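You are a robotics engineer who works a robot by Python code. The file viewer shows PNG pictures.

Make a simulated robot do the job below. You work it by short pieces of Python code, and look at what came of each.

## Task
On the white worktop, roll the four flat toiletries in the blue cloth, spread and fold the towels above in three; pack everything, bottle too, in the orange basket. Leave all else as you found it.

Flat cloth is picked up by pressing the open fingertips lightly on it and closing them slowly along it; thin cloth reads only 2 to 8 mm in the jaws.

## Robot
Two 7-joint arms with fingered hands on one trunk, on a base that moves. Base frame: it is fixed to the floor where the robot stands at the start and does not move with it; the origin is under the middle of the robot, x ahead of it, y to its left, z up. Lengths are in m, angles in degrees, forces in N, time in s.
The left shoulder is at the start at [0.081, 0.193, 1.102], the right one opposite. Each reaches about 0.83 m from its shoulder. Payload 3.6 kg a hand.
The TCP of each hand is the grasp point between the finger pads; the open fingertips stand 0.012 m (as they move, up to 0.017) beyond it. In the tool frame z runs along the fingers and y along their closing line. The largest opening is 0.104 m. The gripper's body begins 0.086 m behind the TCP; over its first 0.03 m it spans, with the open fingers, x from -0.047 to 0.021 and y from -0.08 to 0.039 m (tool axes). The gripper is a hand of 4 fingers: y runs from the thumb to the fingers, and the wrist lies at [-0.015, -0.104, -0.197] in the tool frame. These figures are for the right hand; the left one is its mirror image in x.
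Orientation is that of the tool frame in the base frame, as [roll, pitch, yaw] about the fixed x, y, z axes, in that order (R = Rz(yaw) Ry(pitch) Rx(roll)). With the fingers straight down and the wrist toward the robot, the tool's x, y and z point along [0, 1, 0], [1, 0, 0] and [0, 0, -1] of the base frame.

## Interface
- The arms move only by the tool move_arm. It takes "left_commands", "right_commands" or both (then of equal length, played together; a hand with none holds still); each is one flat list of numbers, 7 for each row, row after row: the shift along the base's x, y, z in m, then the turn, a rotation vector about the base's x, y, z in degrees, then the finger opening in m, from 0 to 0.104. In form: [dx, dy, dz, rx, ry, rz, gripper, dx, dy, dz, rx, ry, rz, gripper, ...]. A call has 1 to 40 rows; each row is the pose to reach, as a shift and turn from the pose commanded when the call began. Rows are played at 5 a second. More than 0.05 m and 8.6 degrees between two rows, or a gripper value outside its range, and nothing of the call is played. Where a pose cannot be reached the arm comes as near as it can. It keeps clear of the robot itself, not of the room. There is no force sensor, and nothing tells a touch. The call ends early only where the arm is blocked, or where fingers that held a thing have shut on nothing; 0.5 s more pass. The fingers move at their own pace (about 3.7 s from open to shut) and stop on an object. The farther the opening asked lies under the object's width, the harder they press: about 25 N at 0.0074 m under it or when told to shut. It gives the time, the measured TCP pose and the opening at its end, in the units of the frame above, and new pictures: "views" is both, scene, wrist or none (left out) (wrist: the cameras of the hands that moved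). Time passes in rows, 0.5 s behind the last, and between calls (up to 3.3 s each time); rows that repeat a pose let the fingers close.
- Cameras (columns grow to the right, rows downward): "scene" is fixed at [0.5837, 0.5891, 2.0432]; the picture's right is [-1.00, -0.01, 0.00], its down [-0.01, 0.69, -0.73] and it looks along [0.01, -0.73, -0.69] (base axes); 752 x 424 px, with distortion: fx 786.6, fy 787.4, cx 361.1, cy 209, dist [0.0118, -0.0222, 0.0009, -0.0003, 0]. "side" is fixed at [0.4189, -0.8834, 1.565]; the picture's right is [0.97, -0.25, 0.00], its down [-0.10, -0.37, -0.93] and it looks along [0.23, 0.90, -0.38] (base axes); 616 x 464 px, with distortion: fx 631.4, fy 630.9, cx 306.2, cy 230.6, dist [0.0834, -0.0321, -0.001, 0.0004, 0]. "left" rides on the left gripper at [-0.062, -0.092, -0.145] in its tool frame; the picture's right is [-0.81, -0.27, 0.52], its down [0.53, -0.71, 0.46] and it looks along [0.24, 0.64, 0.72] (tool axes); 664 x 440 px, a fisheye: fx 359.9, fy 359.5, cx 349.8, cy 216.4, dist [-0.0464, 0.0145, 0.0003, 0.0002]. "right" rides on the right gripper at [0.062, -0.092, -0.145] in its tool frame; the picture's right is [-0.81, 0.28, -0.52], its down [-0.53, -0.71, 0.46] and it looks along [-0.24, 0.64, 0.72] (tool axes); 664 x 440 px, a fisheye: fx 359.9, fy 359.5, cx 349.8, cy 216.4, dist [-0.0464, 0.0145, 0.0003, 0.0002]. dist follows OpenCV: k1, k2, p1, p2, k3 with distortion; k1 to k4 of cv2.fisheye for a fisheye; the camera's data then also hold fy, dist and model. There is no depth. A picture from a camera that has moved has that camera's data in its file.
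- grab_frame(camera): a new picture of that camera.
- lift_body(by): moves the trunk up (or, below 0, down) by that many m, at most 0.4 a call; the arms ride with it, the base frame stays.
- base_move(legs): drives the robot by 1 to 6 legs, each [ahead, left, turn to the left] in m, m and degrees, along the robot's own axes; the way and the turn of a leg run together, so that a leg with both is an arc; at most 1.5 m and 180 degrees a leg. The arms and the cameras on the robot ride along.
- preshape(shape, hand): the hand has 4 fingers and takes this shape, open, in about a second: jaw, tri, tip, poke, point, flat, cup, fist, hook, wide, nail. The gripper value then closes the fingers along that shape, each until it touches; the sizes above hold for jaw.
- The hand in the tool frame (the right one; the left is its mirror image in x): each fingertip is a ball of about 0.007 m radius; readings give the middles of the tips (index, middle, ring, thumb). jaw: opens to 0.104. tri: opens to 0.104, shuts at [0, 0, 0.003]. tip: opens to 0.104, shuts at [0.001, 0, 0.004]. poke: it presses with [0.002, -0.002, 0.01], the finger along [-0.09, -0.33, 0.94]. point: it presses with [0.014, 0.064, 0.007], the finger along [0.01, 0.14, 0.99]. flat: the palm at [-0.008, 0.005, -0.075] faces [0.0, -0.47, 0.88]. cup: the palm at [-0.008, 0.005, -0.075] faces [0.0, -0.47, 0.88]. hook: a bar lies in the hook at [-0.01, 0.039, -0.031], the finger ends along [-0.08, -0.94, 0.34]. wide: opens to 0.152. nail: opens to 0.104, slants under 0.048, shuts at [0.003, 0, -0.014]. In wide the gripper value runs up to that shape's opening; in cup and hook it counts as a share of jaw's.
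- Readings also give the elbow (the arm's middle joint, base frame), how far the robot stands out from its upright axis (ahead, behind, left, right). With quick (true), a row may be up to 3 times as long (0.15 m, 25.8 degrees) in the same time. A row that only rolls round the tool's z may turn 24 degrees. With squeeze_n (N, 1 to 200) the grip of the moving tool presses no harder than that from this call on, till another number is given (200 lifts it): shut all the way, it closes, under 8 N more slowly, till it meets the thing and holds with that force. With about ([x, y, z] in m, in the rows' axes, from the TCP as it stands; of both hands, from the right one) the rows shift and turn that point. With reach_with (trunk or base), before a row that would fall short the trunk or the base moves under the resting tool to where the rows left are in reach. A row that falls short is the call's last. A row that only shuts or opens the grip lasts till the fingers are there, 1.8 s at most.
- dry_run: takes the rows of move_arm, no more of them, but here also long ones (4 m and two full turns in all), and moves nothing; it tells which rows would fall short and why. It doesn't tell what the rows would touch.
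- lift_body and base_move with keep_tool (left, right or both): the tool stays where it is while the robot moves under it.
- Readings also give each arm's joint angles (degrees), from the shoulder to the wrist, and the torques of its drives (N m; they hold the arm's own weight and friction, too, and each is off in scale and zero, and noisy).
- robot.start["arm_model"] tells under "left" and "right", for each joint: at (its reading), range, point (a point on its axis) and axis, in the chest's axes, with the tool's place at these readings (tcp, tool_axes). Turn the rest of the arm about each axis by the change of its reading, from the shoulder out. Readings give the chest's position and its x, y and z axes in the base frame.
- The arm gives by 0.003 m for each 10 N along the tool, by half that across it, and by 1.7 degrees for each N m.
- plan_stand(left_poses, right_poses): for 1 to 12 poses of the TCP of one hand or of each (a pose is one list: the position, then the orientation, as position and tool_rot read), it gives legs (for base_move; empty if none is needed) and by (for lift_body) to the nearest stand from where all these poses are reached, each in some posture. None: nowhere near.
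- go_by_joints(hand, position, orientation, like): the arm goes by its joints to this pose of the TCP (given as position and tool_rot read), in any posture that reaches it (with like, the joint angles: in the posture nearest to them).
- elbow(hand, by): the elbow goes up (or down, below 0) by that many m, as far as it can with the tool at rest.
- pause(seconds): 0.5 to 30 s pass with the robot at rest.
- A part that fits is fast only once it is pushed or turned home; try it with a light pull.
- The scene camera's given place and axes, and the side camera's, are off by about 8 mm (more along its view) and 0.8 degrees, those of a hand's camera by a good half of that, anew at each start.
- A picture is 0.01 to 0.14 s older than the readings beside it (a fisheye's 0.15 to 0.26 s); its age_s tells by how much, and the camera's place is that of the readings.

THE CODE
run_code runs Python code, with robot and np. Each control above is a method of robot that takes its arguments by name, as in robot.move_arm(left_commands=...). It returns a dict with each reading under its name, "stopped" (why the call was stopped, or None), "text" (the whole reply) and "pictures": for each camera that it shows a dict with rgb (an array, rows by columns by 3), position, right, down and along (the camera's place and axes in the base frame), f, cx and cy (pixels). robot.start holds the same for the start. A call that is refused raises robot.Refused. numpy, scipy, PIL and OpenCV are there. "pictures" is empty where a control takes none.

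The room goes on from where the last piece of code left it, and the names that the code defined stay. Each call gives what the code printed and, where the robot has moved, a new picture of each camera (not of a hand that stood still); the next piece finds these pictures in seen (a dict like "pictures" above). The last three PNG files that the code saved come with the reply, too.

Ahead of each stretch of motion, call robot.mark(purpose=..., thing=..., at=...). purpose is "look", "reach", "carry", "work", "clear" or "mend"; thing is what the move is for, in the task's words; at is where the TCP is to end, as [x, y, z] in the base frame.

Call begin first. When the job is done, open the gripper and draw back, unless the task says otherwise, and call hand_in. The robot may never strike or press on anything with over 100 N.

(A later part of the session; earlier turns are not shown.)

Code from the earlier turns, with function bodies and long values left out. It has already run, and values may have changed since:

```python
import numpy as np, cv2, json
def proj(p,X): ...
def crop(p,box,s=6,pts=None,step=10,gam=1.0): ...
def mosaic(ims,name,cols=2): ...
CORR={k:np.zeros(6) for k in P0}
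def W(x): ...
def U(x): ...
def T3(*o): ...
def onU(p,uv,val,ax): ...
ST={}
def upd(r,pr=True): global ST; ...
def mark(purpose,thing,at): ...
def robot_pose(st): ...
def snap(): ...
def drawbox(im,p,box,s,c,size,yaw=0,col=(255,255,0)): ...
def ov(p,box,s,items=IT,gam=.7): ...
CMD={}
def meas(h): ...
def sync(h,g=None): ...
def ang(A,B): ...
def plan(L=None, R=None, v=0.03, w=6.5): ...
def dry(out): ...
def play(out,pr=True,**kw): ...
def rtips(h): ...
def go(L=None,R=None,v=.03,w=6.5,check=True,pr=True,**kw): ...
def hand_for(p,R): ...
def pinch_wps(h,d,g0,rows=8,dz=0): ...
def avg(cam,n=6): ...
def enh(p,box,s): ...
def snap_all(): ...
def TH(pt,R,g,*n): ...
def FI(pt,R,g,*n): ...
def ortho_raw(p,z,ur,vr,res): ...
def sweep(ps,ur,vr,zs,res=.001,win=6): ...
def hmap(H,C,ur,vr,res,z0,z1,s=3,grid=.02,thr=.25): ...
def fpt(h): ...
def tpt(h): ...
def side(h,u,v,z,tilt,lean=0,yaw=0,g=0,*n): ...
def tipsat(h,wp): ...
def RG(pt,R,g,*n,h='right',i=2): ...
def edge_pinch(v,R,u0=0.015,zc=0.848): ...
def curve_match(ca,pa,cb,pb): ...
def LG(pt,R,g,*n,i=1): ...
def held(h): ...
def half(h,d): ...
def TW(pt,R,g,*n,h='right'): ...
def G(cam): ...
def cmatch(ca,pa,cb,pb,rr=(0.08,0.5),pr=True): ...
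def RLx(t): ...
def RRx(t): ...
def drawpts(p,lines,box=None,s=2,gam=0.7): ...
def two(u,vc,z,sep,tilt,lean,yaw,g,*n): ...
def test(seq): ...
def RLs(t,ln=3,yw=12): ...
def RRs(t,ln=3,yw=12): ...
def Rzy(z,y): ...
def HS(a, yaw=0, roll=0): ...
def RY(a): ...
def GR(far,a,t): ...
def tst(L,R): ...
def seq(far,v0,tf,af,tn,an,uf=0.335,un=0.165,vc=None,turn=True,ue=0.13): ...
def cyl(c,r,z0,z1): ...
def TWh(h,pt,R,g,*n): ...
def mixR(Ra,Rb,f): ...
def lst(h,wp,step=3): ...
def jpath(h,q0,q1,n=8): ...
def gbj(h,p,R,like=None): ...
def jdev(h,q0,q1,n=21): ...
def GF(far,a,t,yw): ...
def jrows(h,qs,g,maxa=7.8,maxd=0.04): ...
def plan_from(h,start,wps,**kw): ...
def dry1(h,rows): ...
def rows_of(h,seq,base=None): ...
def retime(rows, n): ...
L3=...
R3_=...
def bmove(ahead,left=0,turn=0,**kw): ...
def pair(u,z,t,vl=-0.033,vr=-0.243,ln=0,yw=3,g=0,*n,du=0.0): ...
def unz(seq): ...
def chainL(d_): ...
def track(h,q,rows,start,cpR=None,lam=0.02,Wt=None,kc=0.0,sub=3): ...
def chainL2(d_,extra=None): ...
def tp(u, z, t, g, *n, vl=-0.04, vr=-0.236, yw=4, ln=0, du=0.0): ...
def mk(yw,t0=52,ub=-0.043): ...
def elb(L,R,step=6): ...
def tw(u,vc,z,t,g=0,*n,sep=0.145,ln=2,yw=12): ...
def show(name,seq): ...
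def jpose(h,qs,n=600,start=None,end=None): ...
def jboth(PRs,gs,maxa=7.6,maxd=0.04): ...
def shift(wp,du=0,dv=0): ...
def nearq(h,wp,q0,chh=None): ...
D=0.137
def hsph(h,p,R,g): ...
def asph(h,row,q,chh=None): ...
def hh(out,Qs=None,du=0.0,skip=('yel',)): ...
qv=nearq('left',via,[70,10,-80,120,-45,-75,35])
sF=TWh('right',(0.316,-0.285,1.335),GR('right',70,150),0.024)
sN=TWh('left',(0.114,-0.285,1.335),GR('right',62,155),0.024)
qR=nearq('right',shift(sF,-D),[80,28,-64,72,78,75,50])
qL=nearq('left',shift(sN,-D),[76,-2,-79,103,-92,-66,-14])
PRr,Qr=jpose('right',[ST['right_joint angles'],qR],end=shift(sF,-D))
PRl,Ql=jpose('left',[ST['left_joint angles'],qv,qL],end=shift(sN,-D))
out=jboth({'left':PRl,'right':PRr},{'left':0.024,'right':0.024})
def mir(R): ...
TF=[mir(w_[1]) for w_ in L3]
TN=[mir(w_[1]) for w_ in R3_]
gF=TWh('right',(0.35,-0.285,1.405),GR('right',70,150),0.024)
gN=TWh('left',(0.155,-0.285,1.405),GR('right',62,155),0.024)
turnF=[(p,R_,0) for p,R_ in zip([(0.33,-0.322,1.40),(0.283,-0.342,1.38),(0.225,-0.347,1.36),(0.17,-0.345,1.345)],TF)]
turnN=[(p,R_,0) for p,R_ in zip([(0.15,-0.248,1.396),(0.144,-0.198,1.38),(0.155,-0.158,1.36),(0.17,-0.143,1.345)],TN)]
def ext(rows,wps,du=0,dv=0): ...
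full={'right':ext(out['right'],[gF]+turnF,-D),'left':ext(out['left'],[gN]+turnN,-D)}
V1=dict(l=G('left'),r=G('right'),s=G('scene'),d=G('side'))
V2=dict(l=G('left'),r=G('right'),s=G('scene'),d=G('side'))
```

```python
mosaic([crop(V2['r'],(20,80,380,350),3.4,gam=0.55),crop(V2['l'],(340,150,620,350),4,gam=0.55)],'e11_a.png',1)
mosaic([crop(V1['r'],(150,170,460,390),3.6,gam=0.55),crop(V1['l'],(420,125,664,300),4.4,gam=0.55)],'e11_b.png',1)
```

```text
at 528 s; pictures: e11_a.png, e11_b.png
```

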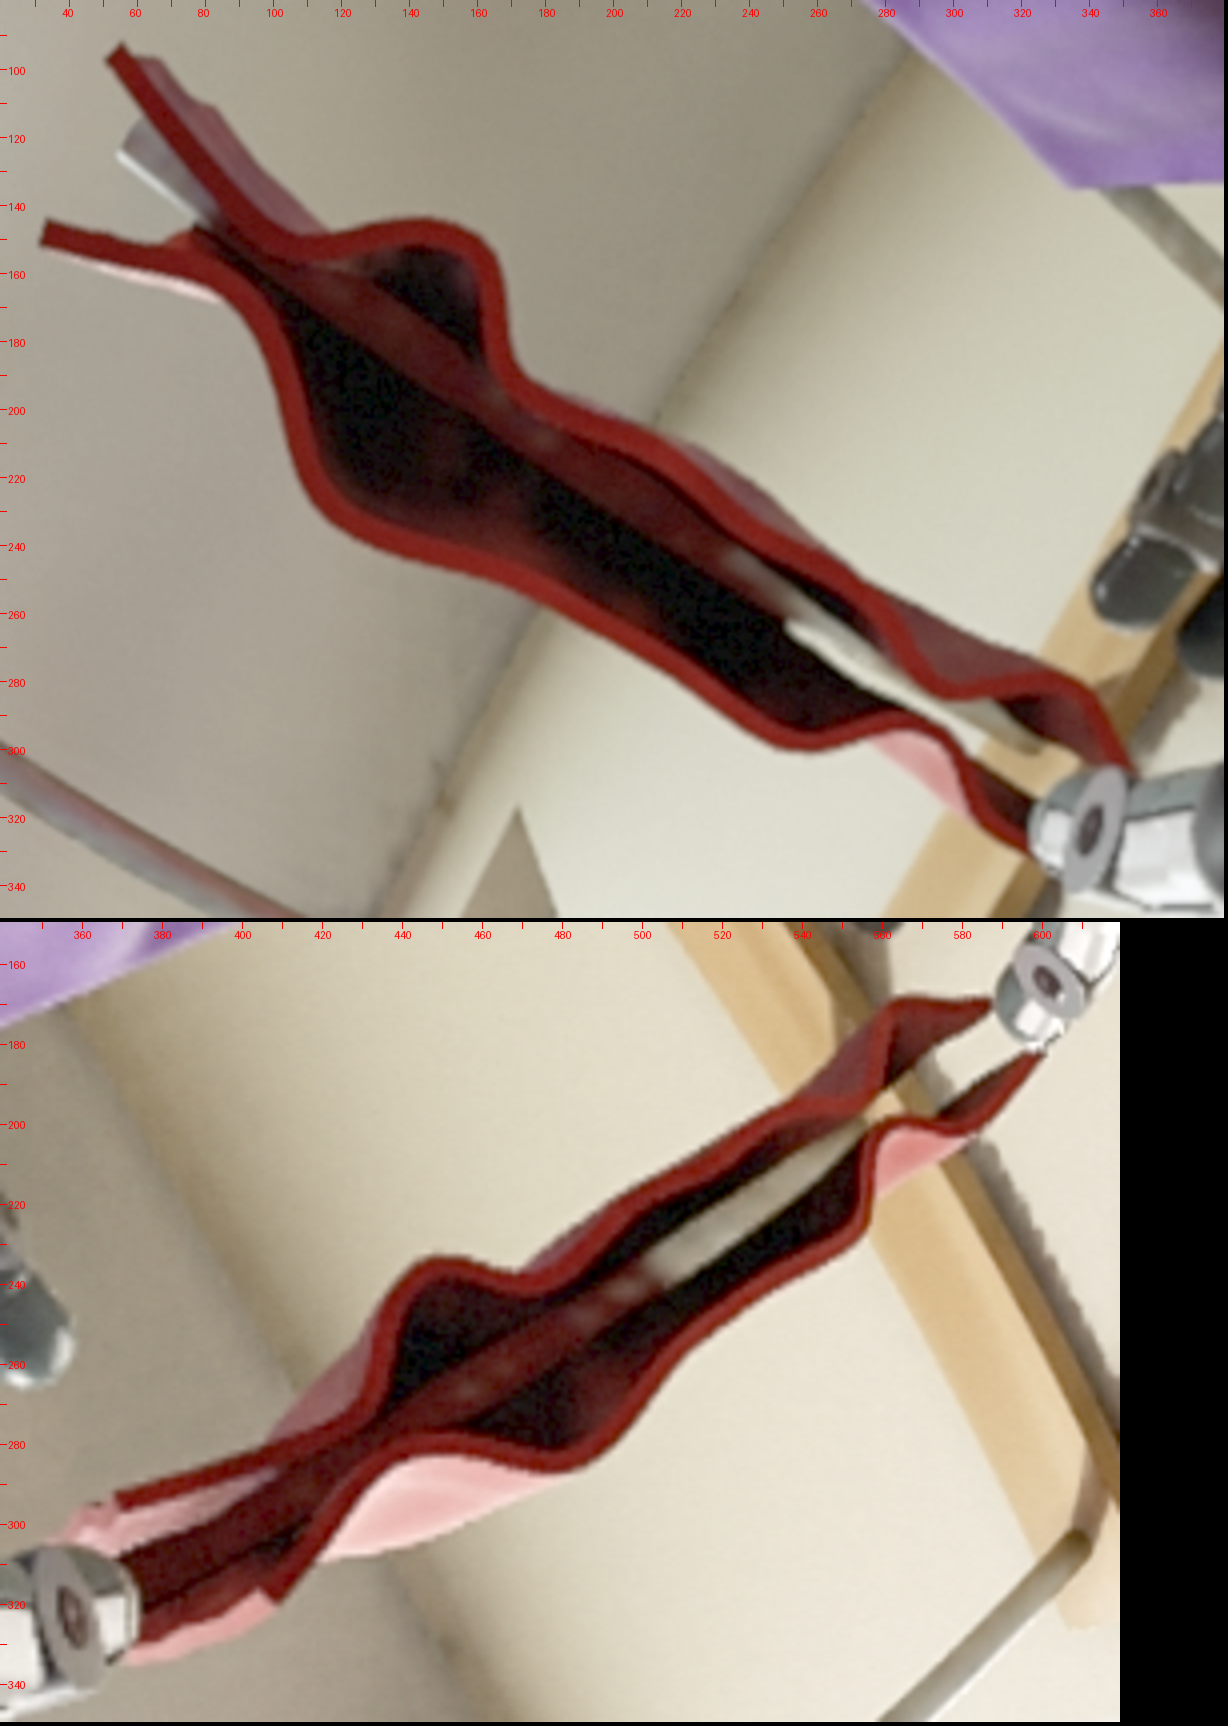

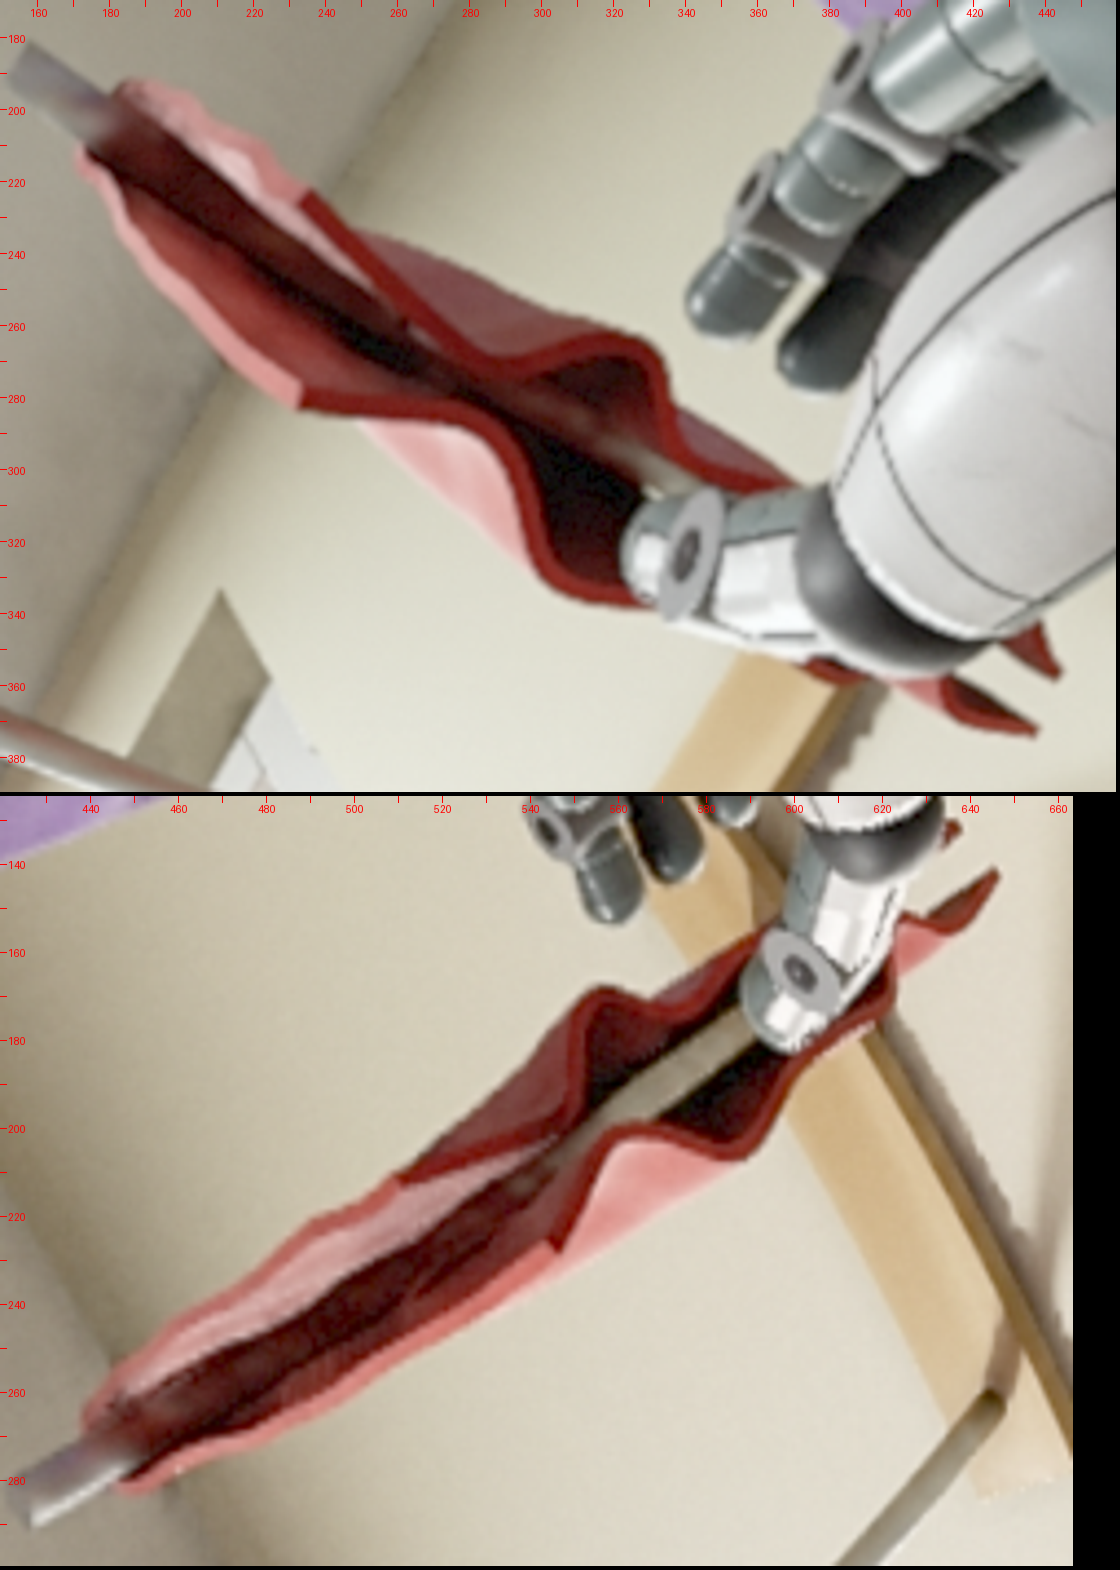

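```python
Rr_=[(54,95),(73,124),(96,149),(111,153.5),(143.5,148.5),(163,159.5),(168.5,189),(185,200.5),(214,212),(240.5,236),(273,255),(289,277),(302,283.5),(326,281),(340.5,286),(351,305)]
Lr_=[(32.5,148),(64,156.5),(87.5,164),(102,186),(114,224),(137.5,240),(176,252),(220,277),(252,297.5),(285,292),(299,299),(308,320),(323,328.5)]
Rl_=[(369,295),(402.5,284.5),(430,271),(439,247),(450,235),(472.5,240),(495,223),(520,209.5),(540,196),(555,196),(560,187),(562.5,172),(570,170),(587.5,170)]
Ll_=[(408,318),(425,297),(442.5,281),(460,282),(480,285),(495,274.5),(512.5,252),(537.5,237),(554.5,226),(558,204.5),(567.5,201),(582.5,201.5),(600,182.5)]
print('Rnear',T3((V2['r'],(54,95)),(V2['l'],(369,295)),(V1['r'],(234,224)),(V1['l'],(510.5,212))))
print('Lnear',T3((V2['r'],(32.5,148)),(V2['l'],(408,318)),(V1['r'],(233,280)),(V1['l'],(546,227))))
print('Rfar',T3((V2['l'],(587.5,170)),(V1['r'],(443,356)),(V1['l'],(637,132))))
print('Lfar',T3((V2['l'],(600,182.5)),(V1['r'],(437,373)),(V1['l'],(645.5,142))))
print('R bump',T3((V2['r'],(155,151)),(V2['l'],(447,237)),(V1['r'],(326,267)),(V1['l'],(555,170))))
print('R far bump',T3((V2['r'],(335,283)),(V2['l'],(565,170.5))))
for nm,pr,pl_,z in (('R',Rr_,Rl_,1.395),('L',Lr_,Ll_,1.385)):
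    print(nm,'right cam',[tuple(onU(V2['r'],a,z,2)[:2].round(3).tolist()) for a in pr])
    print(nm,'left cam',[tuple(onU(V2['l'],a,z,2)[:2].round(3).tolist()) for a in pl_])
```

```text
Rnear (array([ 0.1404, -0.2971,  1.4144]), array([0.001 , 0.0032, 0.0021, 0.0008]))
Lnear (array([ 0.1521, -0.2692,  1.3971]), array([0.0014, 0.0039, 0.0022, 0.0007]))
Rfar (array([ 0.4061, -0.2891,  1.415 ]), array([0.0007, 0.0025, 0.0021]))
Lfar (array([ 0.4143, -0.2703,  1.416 ]), array([0.0006, 0.0031, 0.0027]))
R bump (array([ 0.2143, -0.3067,  1.4124]), array([0.0013, 0.0032, 0.0013, 0.0008]))
R far bump (array([ 0.3693, -0.3015,  1.4113]), array([0.0007, 0.0007]))
R right cam [(0.145, -0.297), (0.165, -0.291), (0.184, -0.288), (0.192, -0.291), (0.206, -0.303), (0.219, -0.305), (0.23, -0.294), (0.242, -0.294), (0.259, -0.297), (0.281, -0.294), (0.305, -0.295), (0.323, -0.288), (0.334, -0.289), (0.349, -0.298), (0.362, -0.301), (0.38, -0.293)]
R left cam [(0.14, -0.296), (0.164, -0.292), (0.185, -0.29), (0.2, -0.302), (0.212, -0.305), (0.226, -0.294), (0.251, -0.296), (0.279, -0.294), (0.306, -0.294), (0.321, -0.287), (0.333, -0.291), (0.347, -0.301), (0.358, -0.299), (0.381, -0.289)]
L right cam [(0.154, -0.27), (0.172, -0.276), (0.185, -0.28), (0.198, -0.276), (0.214, -0.263), (0.229, -0.263), (0.25, -0.268), (0.279, -0.269), (0.302, -0.267), (0.32, -0.279), (0.331, -0.28), (0.345, -0.27), (0.36, -0.27)]
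L left cam [(0.153, -0.271), (0.17, -0.277), (0.186, -0.28), (0.196, -0.273), (0.208, -0.264), (0.222, -0.264), (0.245, -0.27), (0.272, -0.269), (0.293, -0.267), (0.31, -0.28), (0.322, -0.277), (0.338, -0.269), (0.375, -0.272)]
at 528 s; pictures: none, as the robot has not moved
```

```python
tl=rtips('left');tr=rtips('right')
ims=[drawpts(V2['l'],[[p] for p in tr],(500,80,664,220),4,0.7),drawpts(V2['l'],[[p] for p in tl],(270,200,420,360),4,0.7),drawpts(V2['r'],[[p] for p in tr],(300,200,440,360),4,0.7),
     drawpts(V2['s'],[[p] for p in np.r_[tl,tr]]+[[(0.1404,-0.2971,1.4144)],[(0.1521,-0.2692,1.3971)],[(0.4061,-0.2891,1.415)],[(0.4143,-0.2703,1.416)]],(160,50,440,190),4,0.8),
     drawpts(V2['d'],[[p] for p in np.r_[tl,tr]]+[[(0.1404,-0.2971,1.4144)],[(0.1521,-0.2692,1.3971)]],(270,140,400,290),4,0.7)]
mosaic(ims,'e12_a.png',3)
print(np.round(U(np.array(V2['l']['position'])),3),np.round(U(np.array(V2['r']['position'])),3),np.round(U(np.array(V1['l']['position'])),3),np.round(U(np.array(V1['r']['position'])),3))
print(CORR)
```

```text
[ 0.099 -0.284  1.162] [ 0.205 -0.295  1.2  ] [-0.041 -0.283  1.164] [ 0.065 -0.294  1.202]
{'scene': array([-0.0043, -0.0025,  0.0105, -0.8402,  0.0386,  0.2502]), 'right': array([-0.0012,  0.0007,  0.0004,  0.2156, -0.0306, -0.3526]), 'left': array([ 0.0025, -0.0007,  0.0027, -0.3097,  0.3703,  0.1181]), 'side': array([-0.0033,  0.0019, -0.0052,  0.8754,  0.3465,  0.4256])}
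at 528 s; pictures: e12_a.png
```

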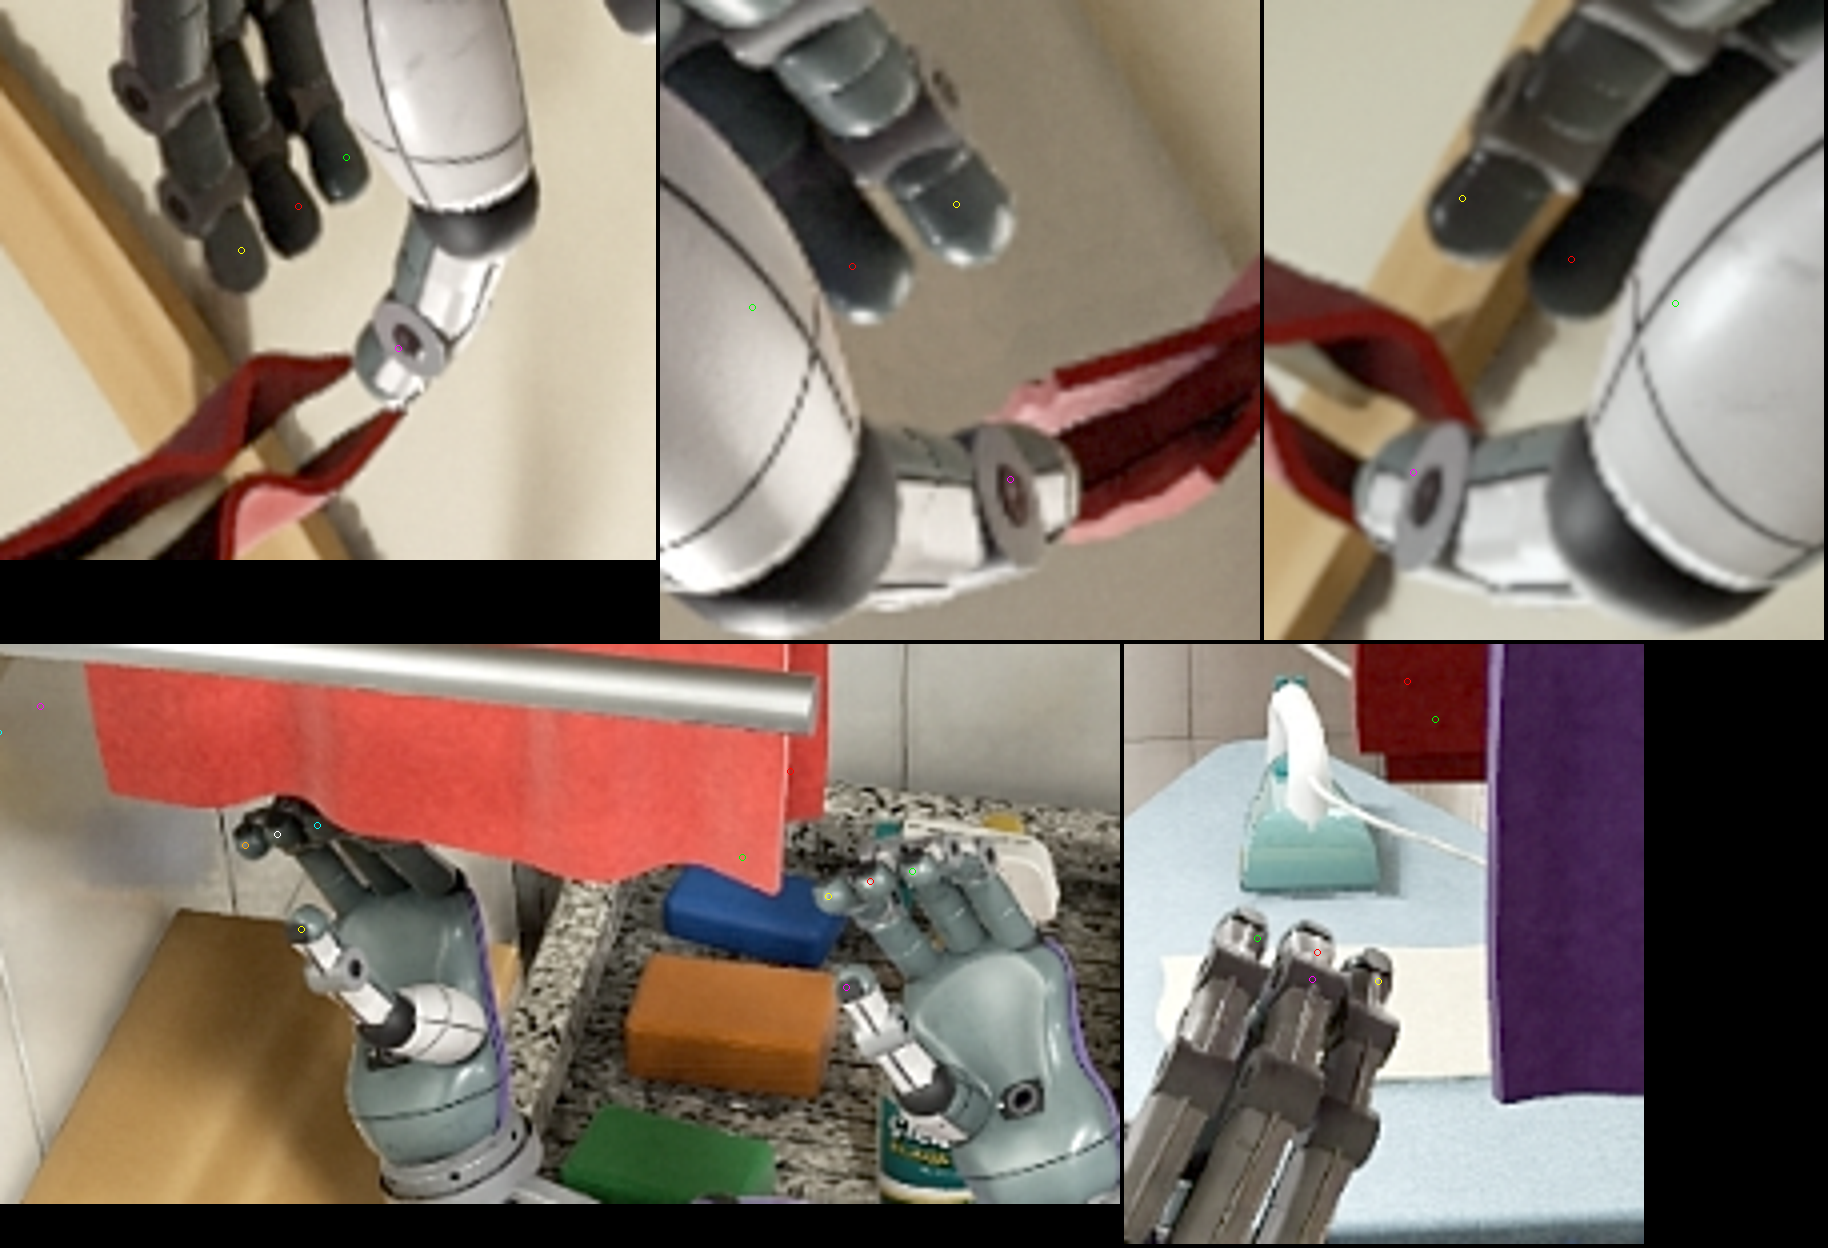

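```python
rg=robot.grab_frame(camera='left'); print([k for k in rg.keys()]); 
V3=dict(l=G('left'),r=G('right'),s=G('scene'),d=G('side'))
for k in 'lr': print(np.round(U(np.array(V3[k]['position'])),4),np.round(U(np.array(V2[k]['position'])),4),np.round(V3[k]['along'],4),np.round(V2[k]['along'],4),V3[k].get('age_s'),np.abs(V3[k]['rgb'].astype(int)-V2[k]['rgb']).mean())
if 'left_position' in rg: print(U(rg['left_position']),U(ST['left_position']))
mosaic([crop(V3['r'],(20,80,380,350),3.4,gam=0.55),crop(V3['l'],(340,150,620,350),4,gam=0.55)],'e13_a.png',1)
```

```text
['stopped', 'text', 'taken', 'pictures']
[ 0.099  -0.284   1.1622] [ 0.099  -0.284   1.1622] [ 0.1767 -0.3013  0.9371] [ 0.1767 -0.3013  0.9371] 0.174 6.093462486308872
[ 0.2053 -0.2952  1.2003] [ 0.2053 -0.2952  1.2003] [ 0.5125 -0.2916  0.8077] [ 0.5125 -0.2916  0.8077] 0.196 7.270181863818912
at 528 s; pictures: e13_a.png
```

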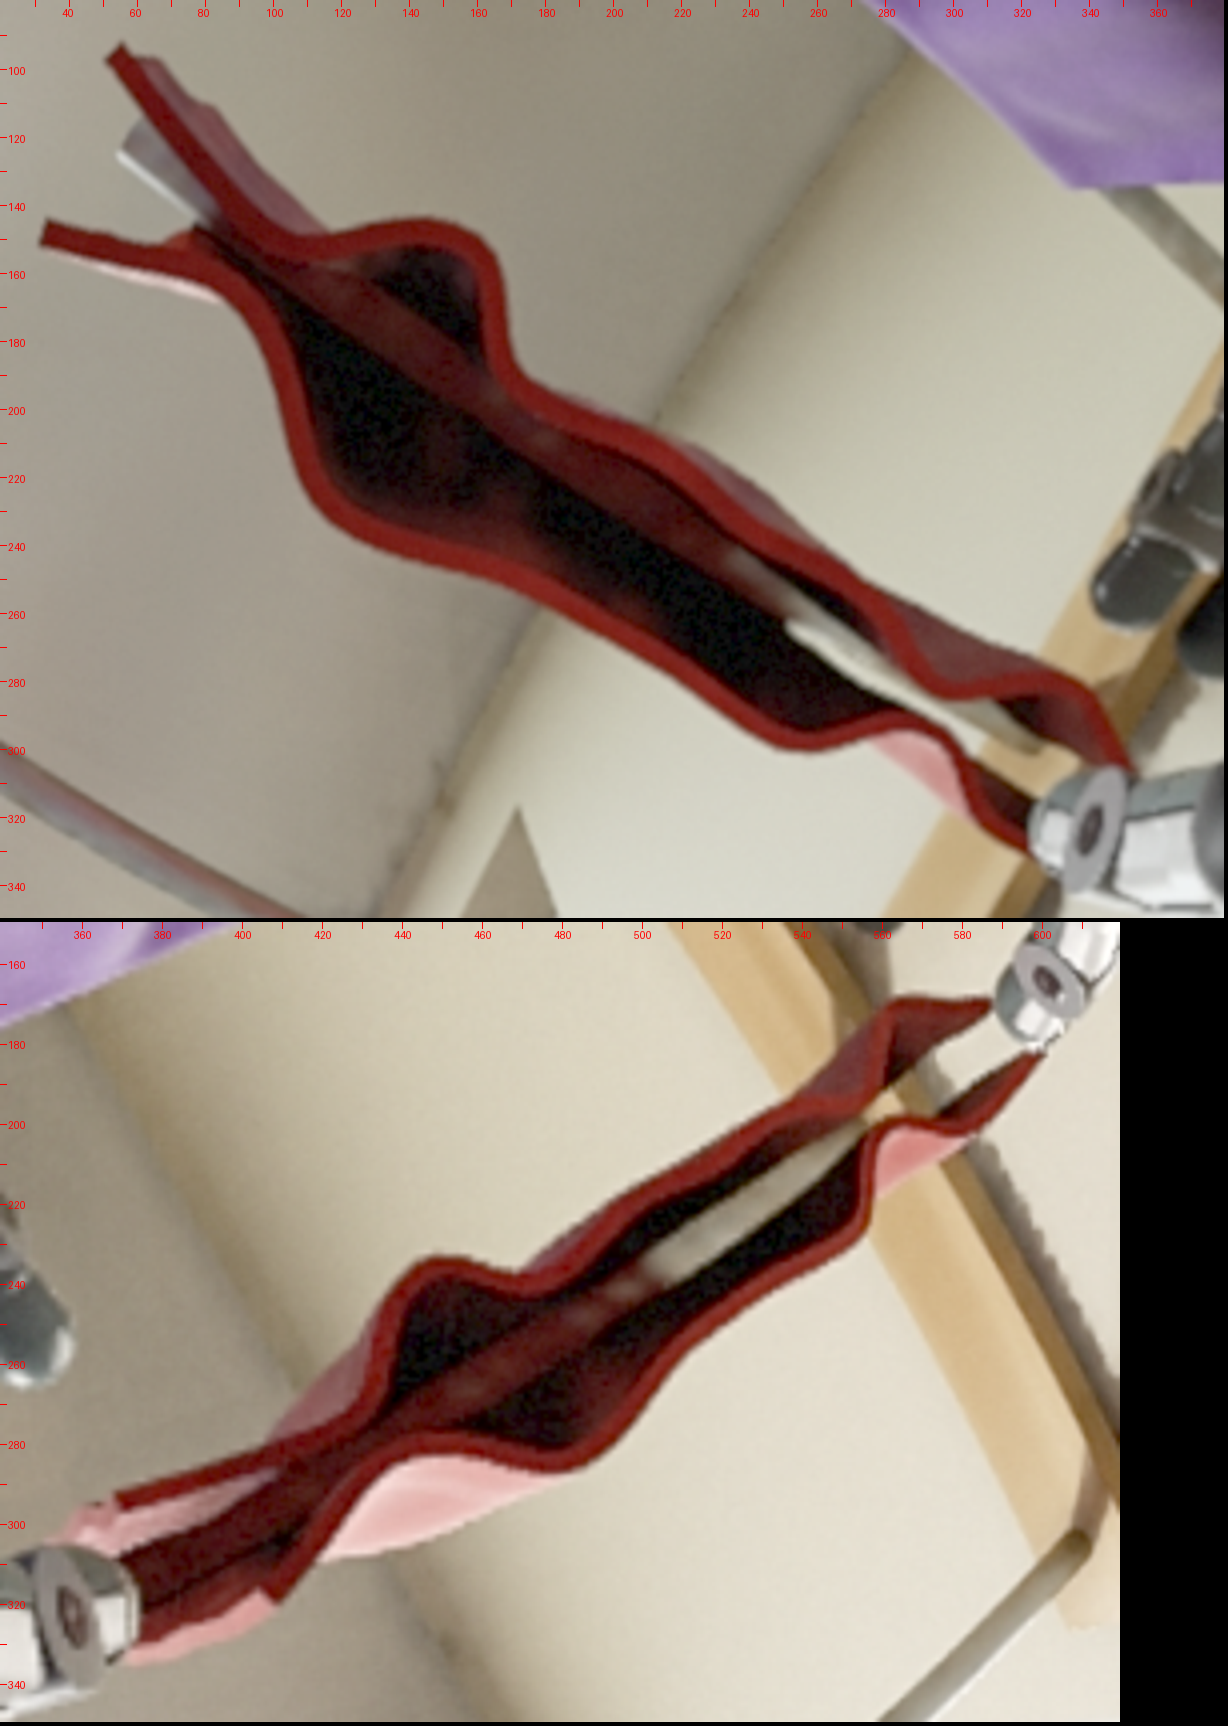

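```python
ob={'Rn':dict(r2=(V2['r'],(54,95)),l2=(V2['l'],(369,295)),r1=(V1['r'],(234,224)),l1=(V1['l'],(510.5,212)),s=(V2['s'],(366,93.5)),d=(V2['d'],(329,166.5))),
    'Ln':dict(r2=(V2['r'],(32.5,148)),l2=(V2['l'],(408,318)),r1=(V1['r'],(233,280)),l1=(V1['l'],(546,227)),s=(V2['s'],(353.5,111.5)),d=(V2['d'],(335.5,174)))}
for k,o_ in ob.items():
    for a,b in (('s','d'),('r2','l2'),('r1','l1'),('r1','r2'),('l1','l2'),('r1','l2'),('l2','d'),('r2','d'),('l2','s'),('r2','s'),('l1','d'),('r1','d')):
        X,e=T3(o_[a],o_[b]); print(k,a,b,X.round(4),e.round(4))
    X,_=T3(o_['s'],o_['d'])
    for a in ('r2','l2','r1','l1'): print('   ',a,(proj(o_[a][0],W(X)[None])[0]-o_[a][1]).round(1))
```

```text
Rn s d [ 0.1288 -0.2965  1.3965] [0.0008 0.0008]
Rn r2 l2 [ 0.1421 -0.297   1.4054] [0. 0.]
Rn r1 l1 [ 0.1368 -0.2968  1.4099] [0.0006 0.0006]
Rn r1 r2 [ 0.1388 -0.2973  1.4161] [0.0002 0.0002]
Rn l1 l2 [ 0.1449 -0.2973  1.421 ] [0.0005 0.0005]
Rn r1 l2 [ 0.1491 -0.2985  1.4453] [0.0006 0.0006]
Rn l2 d [ 0.135  -0.2955  1.3952] [0.0053 0.0053]
Rn r2 d [ 0.1365 -0.2968  1.3989] [0.0073 0.0073]
Rn l2 s [ 0.1342 -0.2979  1.3931] [0.0059 0.0059]
Rn r2 s [ 0.1357 -0.2967  1.3988] [0.0081 0.0081]
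Rn l1 d [ 0.1288 -0.2958  1.3972] [0.001 0.001]
Rn r1 d [ 0.1307 -0.297   1.3964] [0.0013 0.0013]
    r2 [-19.8 -15.1]
    l2 [-15.7   8.2]
    r1 [-5.2 -2. ]
    l1 [ 0.7 -2. ]
Ln s d [ 0.1403 -0.2718  1.3818] [0.0008 0.0008]
Ln r2 l2 [ 0.1536 -0.2703  1.3868] [0.0005 0.0005]
Ln r1 l1 [ 0.1481 -0.2694  1.3932] [0. 0.]
Ln r1 r2 [ 0.1504 -0.2685  1.3986] [0.0003 0.0003]
Ln l1 l2 [ 0.158  -0.2692  1.4053] [0.0005 0.0005]
Ln r1 l2 [ 0.1619 -0.2671  1.4236] [0.0017 0.0017]
Ln l2 d [ 0.1457 -0.2701  1.3794] [0.006 0.006]
Ln r2 d [ 0.147  -0.2697  1.3829] [0.0074 0.0074]
Ln l2 s [ 0.1464 -0.2732  1.3782] [0.0052 0.0052]
Ln r2 s [ 0.1471 -0.2697  1.3856] [0.0067 0.0067]
Ln l1 d [ 0.1392 -0.2703  1.3816] [0.0006 0.0006]
Ln r1 d [ 0.141  -0.2708  1.3807] [0.0015 0.0015]
    r2 [-18.5 -18.3]
    l2 [-17.    8.4]
    r1 [-3.4 -3.6]
    l1 [ 0.2 -2.8]
at 528 s; pictures: none, as the robot has not moved
```

```python
r=robot.pause(seconds=0.5); upd(r)
for h in ('left','right'): sync(h,CMD[h][2])
V2=dict(l=G('left'),r=G('right'),s=G('scene'),d=G('side'))
print(np.round(U(np.array(V2['l']['position'])),4))
mosaic([crop(V2['r'],(20,80,380,350),3.4,gam=0.55),crop(V2['l'],(340,150,620,350),4,gam=0.55)],'e14_a.png',1)
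```

```text
left [ 0.1166 -0.3055  1.3392] z [0.43 0.42 0.8 ] y [ 0.2  -0.91  0.37] open 0.0258 q [83, -1, -90, 104, -84, -79, -16] el [ 0.04 -0.01  1.13]
right [ 0.3184 -0.3051  1.3408] z [0.3  0.5  0.81] y [ 0.17 -0.87  0.47] open 0.0241 q [62, 9, -24, 72, 41, 55, 60] el [-0.01 -0.4   1.05]
[ 0.0953 -0.284   1.1632]
at 528 s; pictures: scene, right, left, side, e14_a.png
```

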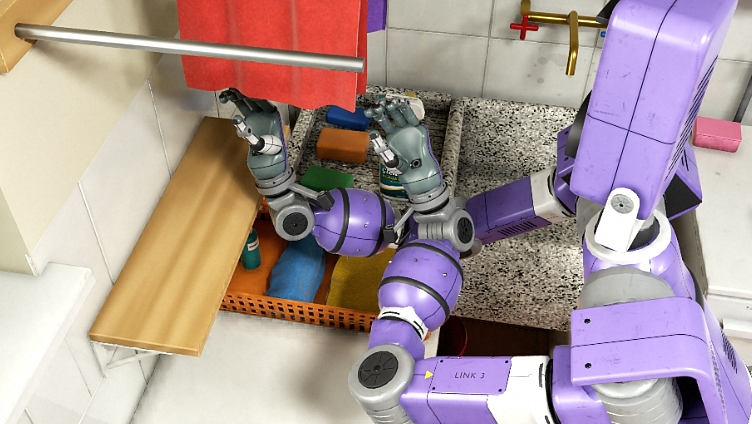

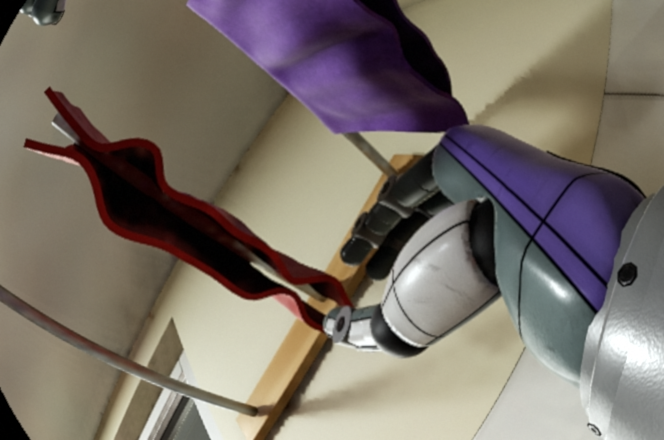

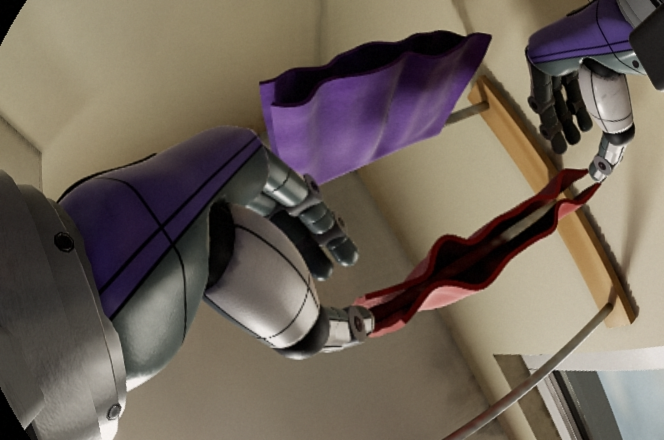

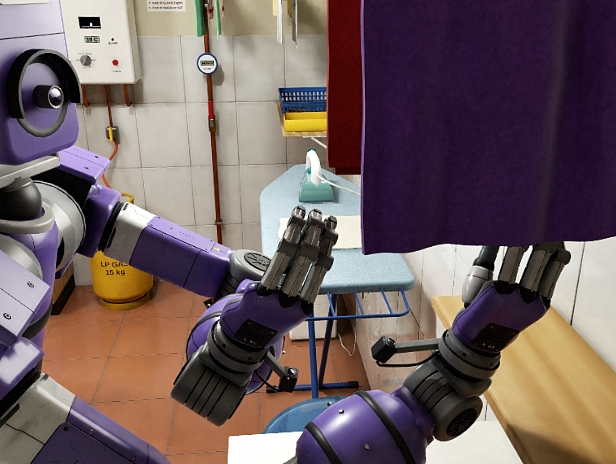

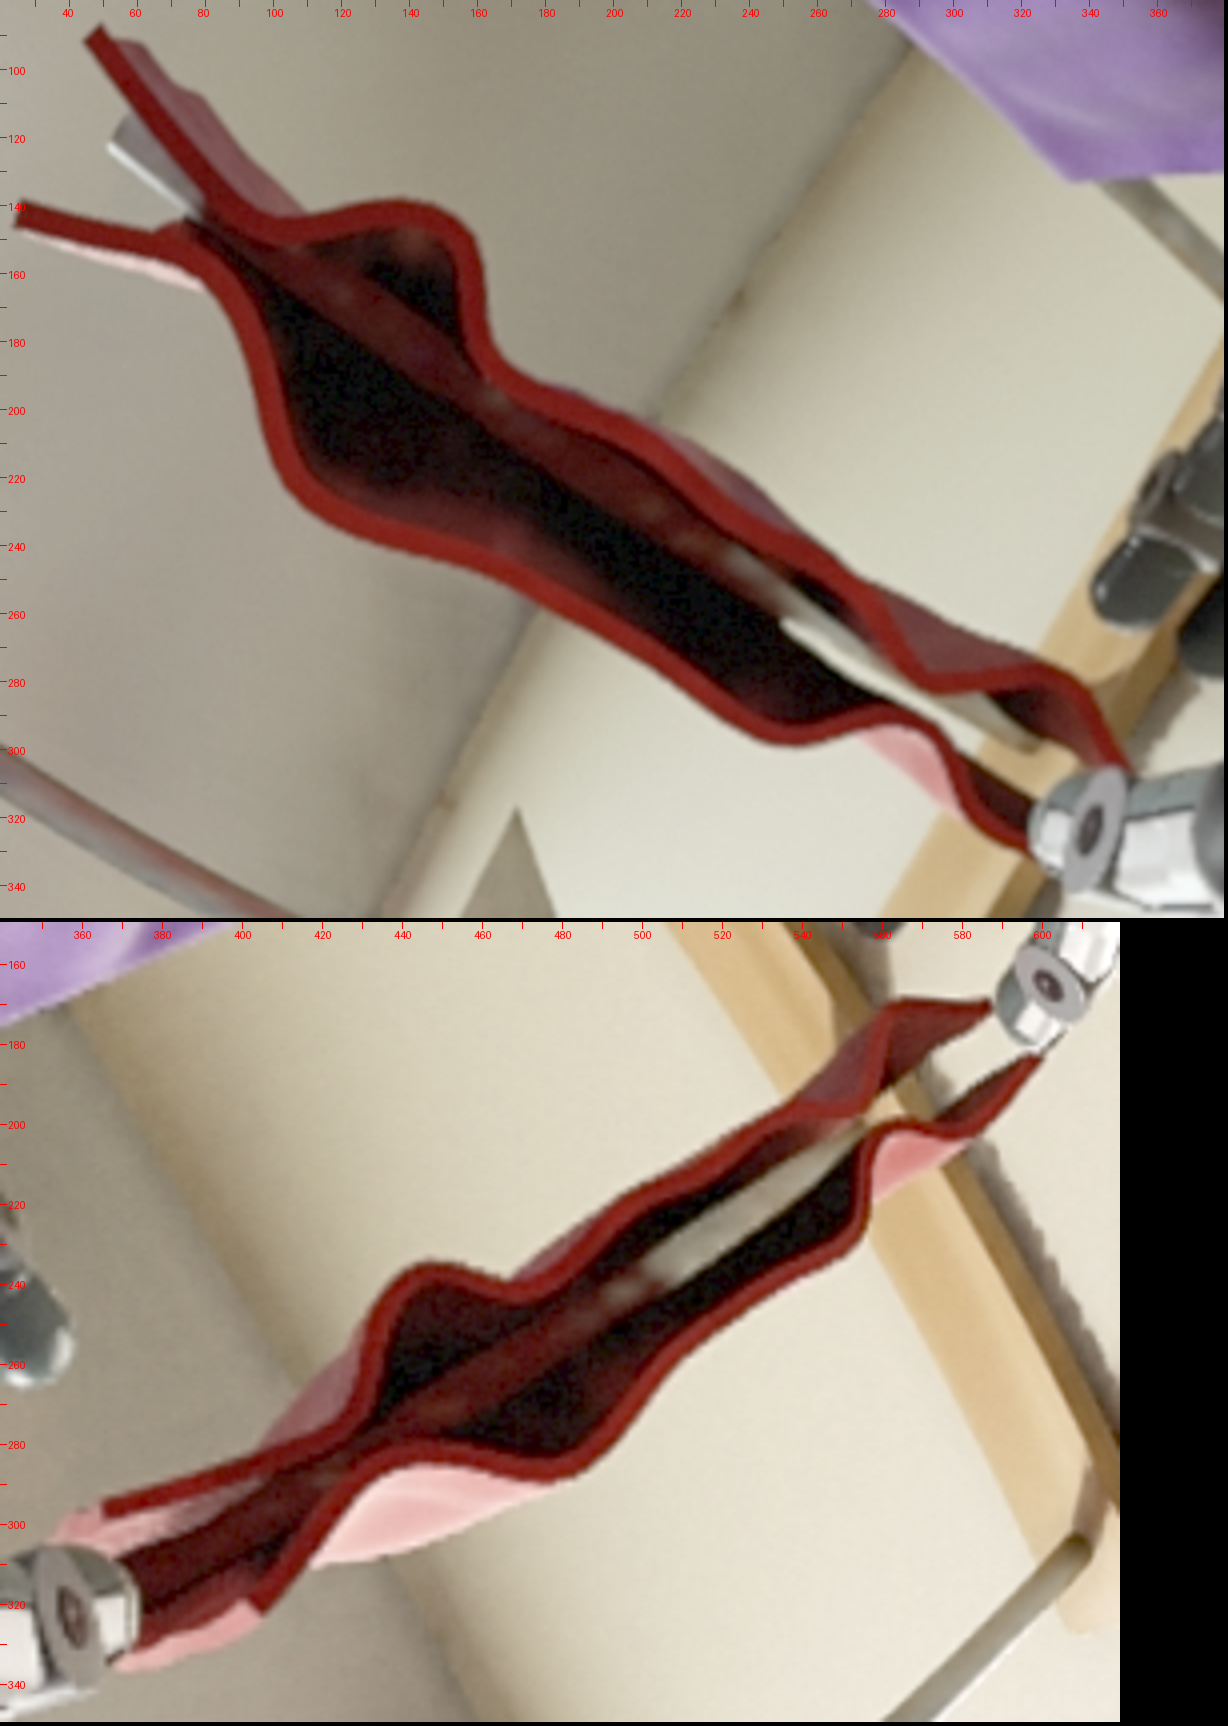

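```python
Rr_=[(48,91),(67,120),(90,144),(104,148.5),(137,143),(157,154),(162,185),(180,197),(210,209),(238,234),(270,253),(287,276),(300,281),(324,279),(339,285),(350,305)]
Lr_=[(26,143),(58,151.5),(81,159),(96,182),(107,220),(131,236),(171,249),(216,275),(249,295),(282,290),(297,297),(306,318),(323,328)]
Rl_=[(366,297),(400,286),(428,272),(436,249),(447,236.5),(470,241.5),(494,224),(519,210),(539,197),(554,196.5),(559,187),(562,172),(570,170.5),(587,170.5)]
Ll_=[(405,321),(422,299),(440,283),(458,284),(478,287),(493,276),(511,253),(536,238),(553.5,227),(557,205),(567,201.5),(582,202),(599.5,183)]
print('Rnear',T3((V2['r'],Rr_[0]),(V2['l'],Rl_[0])),T3((V2['r'],Rr_[0]),(V2['l'],Rl_[0]),(V1['r'],(234,224)),(V1['l'],(510.5,212))))
print('Lnear',T3((V2['r'],Lr_[0]),(V2['l'],Ll_[0])),T3((V2['r'],Lr_[0]),(V2['l'],Ll_[0]),(V1['r'],(233,280)),(V1['l'],(546,227))))
print('Rfar',T3((V2['l'],Rl_[-1]),(V1['r'],(443,356)),(V1['l'],(637,132))))
print('Lfar',T3((V2['l'],Ll_[-1]),(V1['r'],(437,373)),(V1['l'],(645.5,142))),T3((V2['l'],Ll_[-1]),(V2['s'],(187,87))),T3((V1['r'],(437,373)),(V2['s'],(187,87))))
print('R far bump',T3((V2['r'],(333,281)),(V2['l'],(564,170.8))))
for nm,pr,pl_,z in (('R',Rr_,Rl_,1.398),('L',Lr_,Ll_,1.386)):
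    print(nm,'right cam',[tuple(onU(V2['r'],a,z,2)[:2].round(3).tolist()) for a in pr])
    print(nm,'left cam',[tuple(onU(V2['l'],a,z,2)[:2].round(3).tolist()) for a in pl_])
# L hem height from the scene camera
for a in [(187,87),(200,90),(215,91),(228,88),(245,96),(270,101),(295,106),(310,108),(330,105),(345,108),(353.5,111.5)]: print(a,onU(V2['s'],a,-0.27,1).round(3))
```

```text
Rnear (array([ 0.1346, -0.2967,  1.4017]), array([0.0002, 0.0002])) (array([ 0.1343, -0.2967,  1.4048]), array([0.0007, 0.0008, 0.0009, 0.0012]))
Lnear (array([ 0.1458, -0.2705,  1.384 ]), array([0.0001, 0.0001])) (array([ 0.1454, -0.27  ,  1.3882]), array([0.0009, 0.0013, 0.0005, 0.0012]))
Rfar (array([ 0.3822, -0.289 ,  1.4009]), array([0.0007, 0.0032, 0.0026]))
Lfar (array([ 0.39  , -0.2713,  1.402 ]), array([0.0006, 0.0035, 0.0029])) (array([ 0.3784, -0.272 ,  1.3933]), array([0., 0.])) (array([ 0.3791, -0.2724,  1.392 ]), array([0.0008, 0.0008]))
R far bump (array([ 0.3583, -0.3018,  1.4081]), array([0.0004, 0.0004]))
R right cam [(0.136, -0.297), (0.156, -0.291), (0.175, -0.289), (0.183, -0.291), (0.197, -0.304), (0.21, -0.306), (0.222, -0.294), (0.234, -0.294), (0.252, -0.298), (0.275, -0.295), (0.299, -0.295), (0.317, -0.288), (0.328, -0.29), (0.343, -0.299), (0.357, -0.301), (0.375, -0.293)]
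R left cam [(0.134, -0.296), (0.158, -0.292), (0.18, -0.291), (0.194, -0.302), (0.206, -0.306), (0.221, -0.294), (0.247, -0.296), (0.275, -0.294), (0.301, -0.294), (0.317, -0.287), (0.329, -0.292), (0.344, -0.302), (0.355, -0.299), (0.378, -0.289)]
L right cam [(0.145, -0.27), (0.164, -0.277), (0.177, -0.281), (0.19, -0.276), (0.205, -0.264), (0.22, -0.263), (0.242, -0.269), (0.271, -0.269), (0.295, -0.268), (0.312, -0.28), (0.324, -0.281), (0.338, -0.271), (0.354, -0.27)]
L left cam [(0.146, -0.27), (0.163, -0.277), (0.179, -0.28), (0.19, -0.273), (0.202, -0.264), (0.216, -0.264), (0.239, -0.27), (0.266, -0.269), (0.287, -0.267), (0.304, -0.28), (0.316, -0.277), (0.333, -0.269), (0.369, -0.272)]
(187, 87) [ 0.377 -0.27   1.395]
(200, 90) [ 0.359 -0.27   1.392]
(215, 91) [ 0.337 -0.27   1.393]
(228, 88) [ 0.317 -0.27   1.401]
(245, 96) [ 0.294 -0.27   1.39 ]
(270, 101) [ 0.259 -0.27   1.386]
(295, 106) [ 0.223 -0.27   1.382]
(310, 108) [ 0.202 -0.27   1.381]
(330, 105) [ 0.173 -0.27   1.39 ]
(345, 108) [ 0.153 -0.27   1.388]
(353.5, 111.5) [ 0.141 -0.27   1.383]
at 528 s; pictures: none, as the robot has not moved
```

```python
RF=GR('right',70,150); RN=GR('right',62,155)
upF=[TWh('right',(0.343,-0.285,1.376),RF,0.024,2),TWh('right',(0.349,-0.285,1.400),RF,0.024,2),TWh('right',(0.350,-0.286,1.418),RF,0.022,2)]
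upN=[TWh('left',(0.141,-0.286,1.376),RN,0.024,2),TWh('left',(0.148,-0.284,1.402),RN,0.024,2),TWh('left',(0.159,-0.283,1.418),RN,0.022,2)]
mark('reach','red towel',upF[-1][0])
go(upN,upF)
V3=dict(l=G('left'),r=G('right'),s=G('scene'),d=G('side'))
mosaic([crop(V3['r'],(250,170,450,380),3.5,gam=0.55),crop(V3['l'],(250,170,450,380),3.5,gam=0.55),crop(V3['l'],(500,60,664,240),3.5,gam=0.55),crop(V3['s'],(160,20,400,150),3.5,gam=0.8)],'e15_a.png',2)
```

```text
left joints allow a turn about the tool's z of : [90.0, -20.0]
right joints allow a turn about the tool's z of : [40.0, -30.0]
left [ 0.1597 -0.3009  1.4237] z [0.42 0.43 0.8 ] y [ 0.2  -0.9   0.38] open 0.0241 q [92, 0, -80, 101, -74, -71, -15] el [ 0.06 -0.01  1.17]
right [ 0.3506 -0.3035  1.4254] z [0.3  0.5  0.82] y [ 0.17 -0.87  0.47] open 0.0217 q [74, 6, -22, 65, 42, 48, 60] el [ 0.03 -0.39  1.11]
at 530 s; pictures: scene, right, left, side, e15_a.png
```

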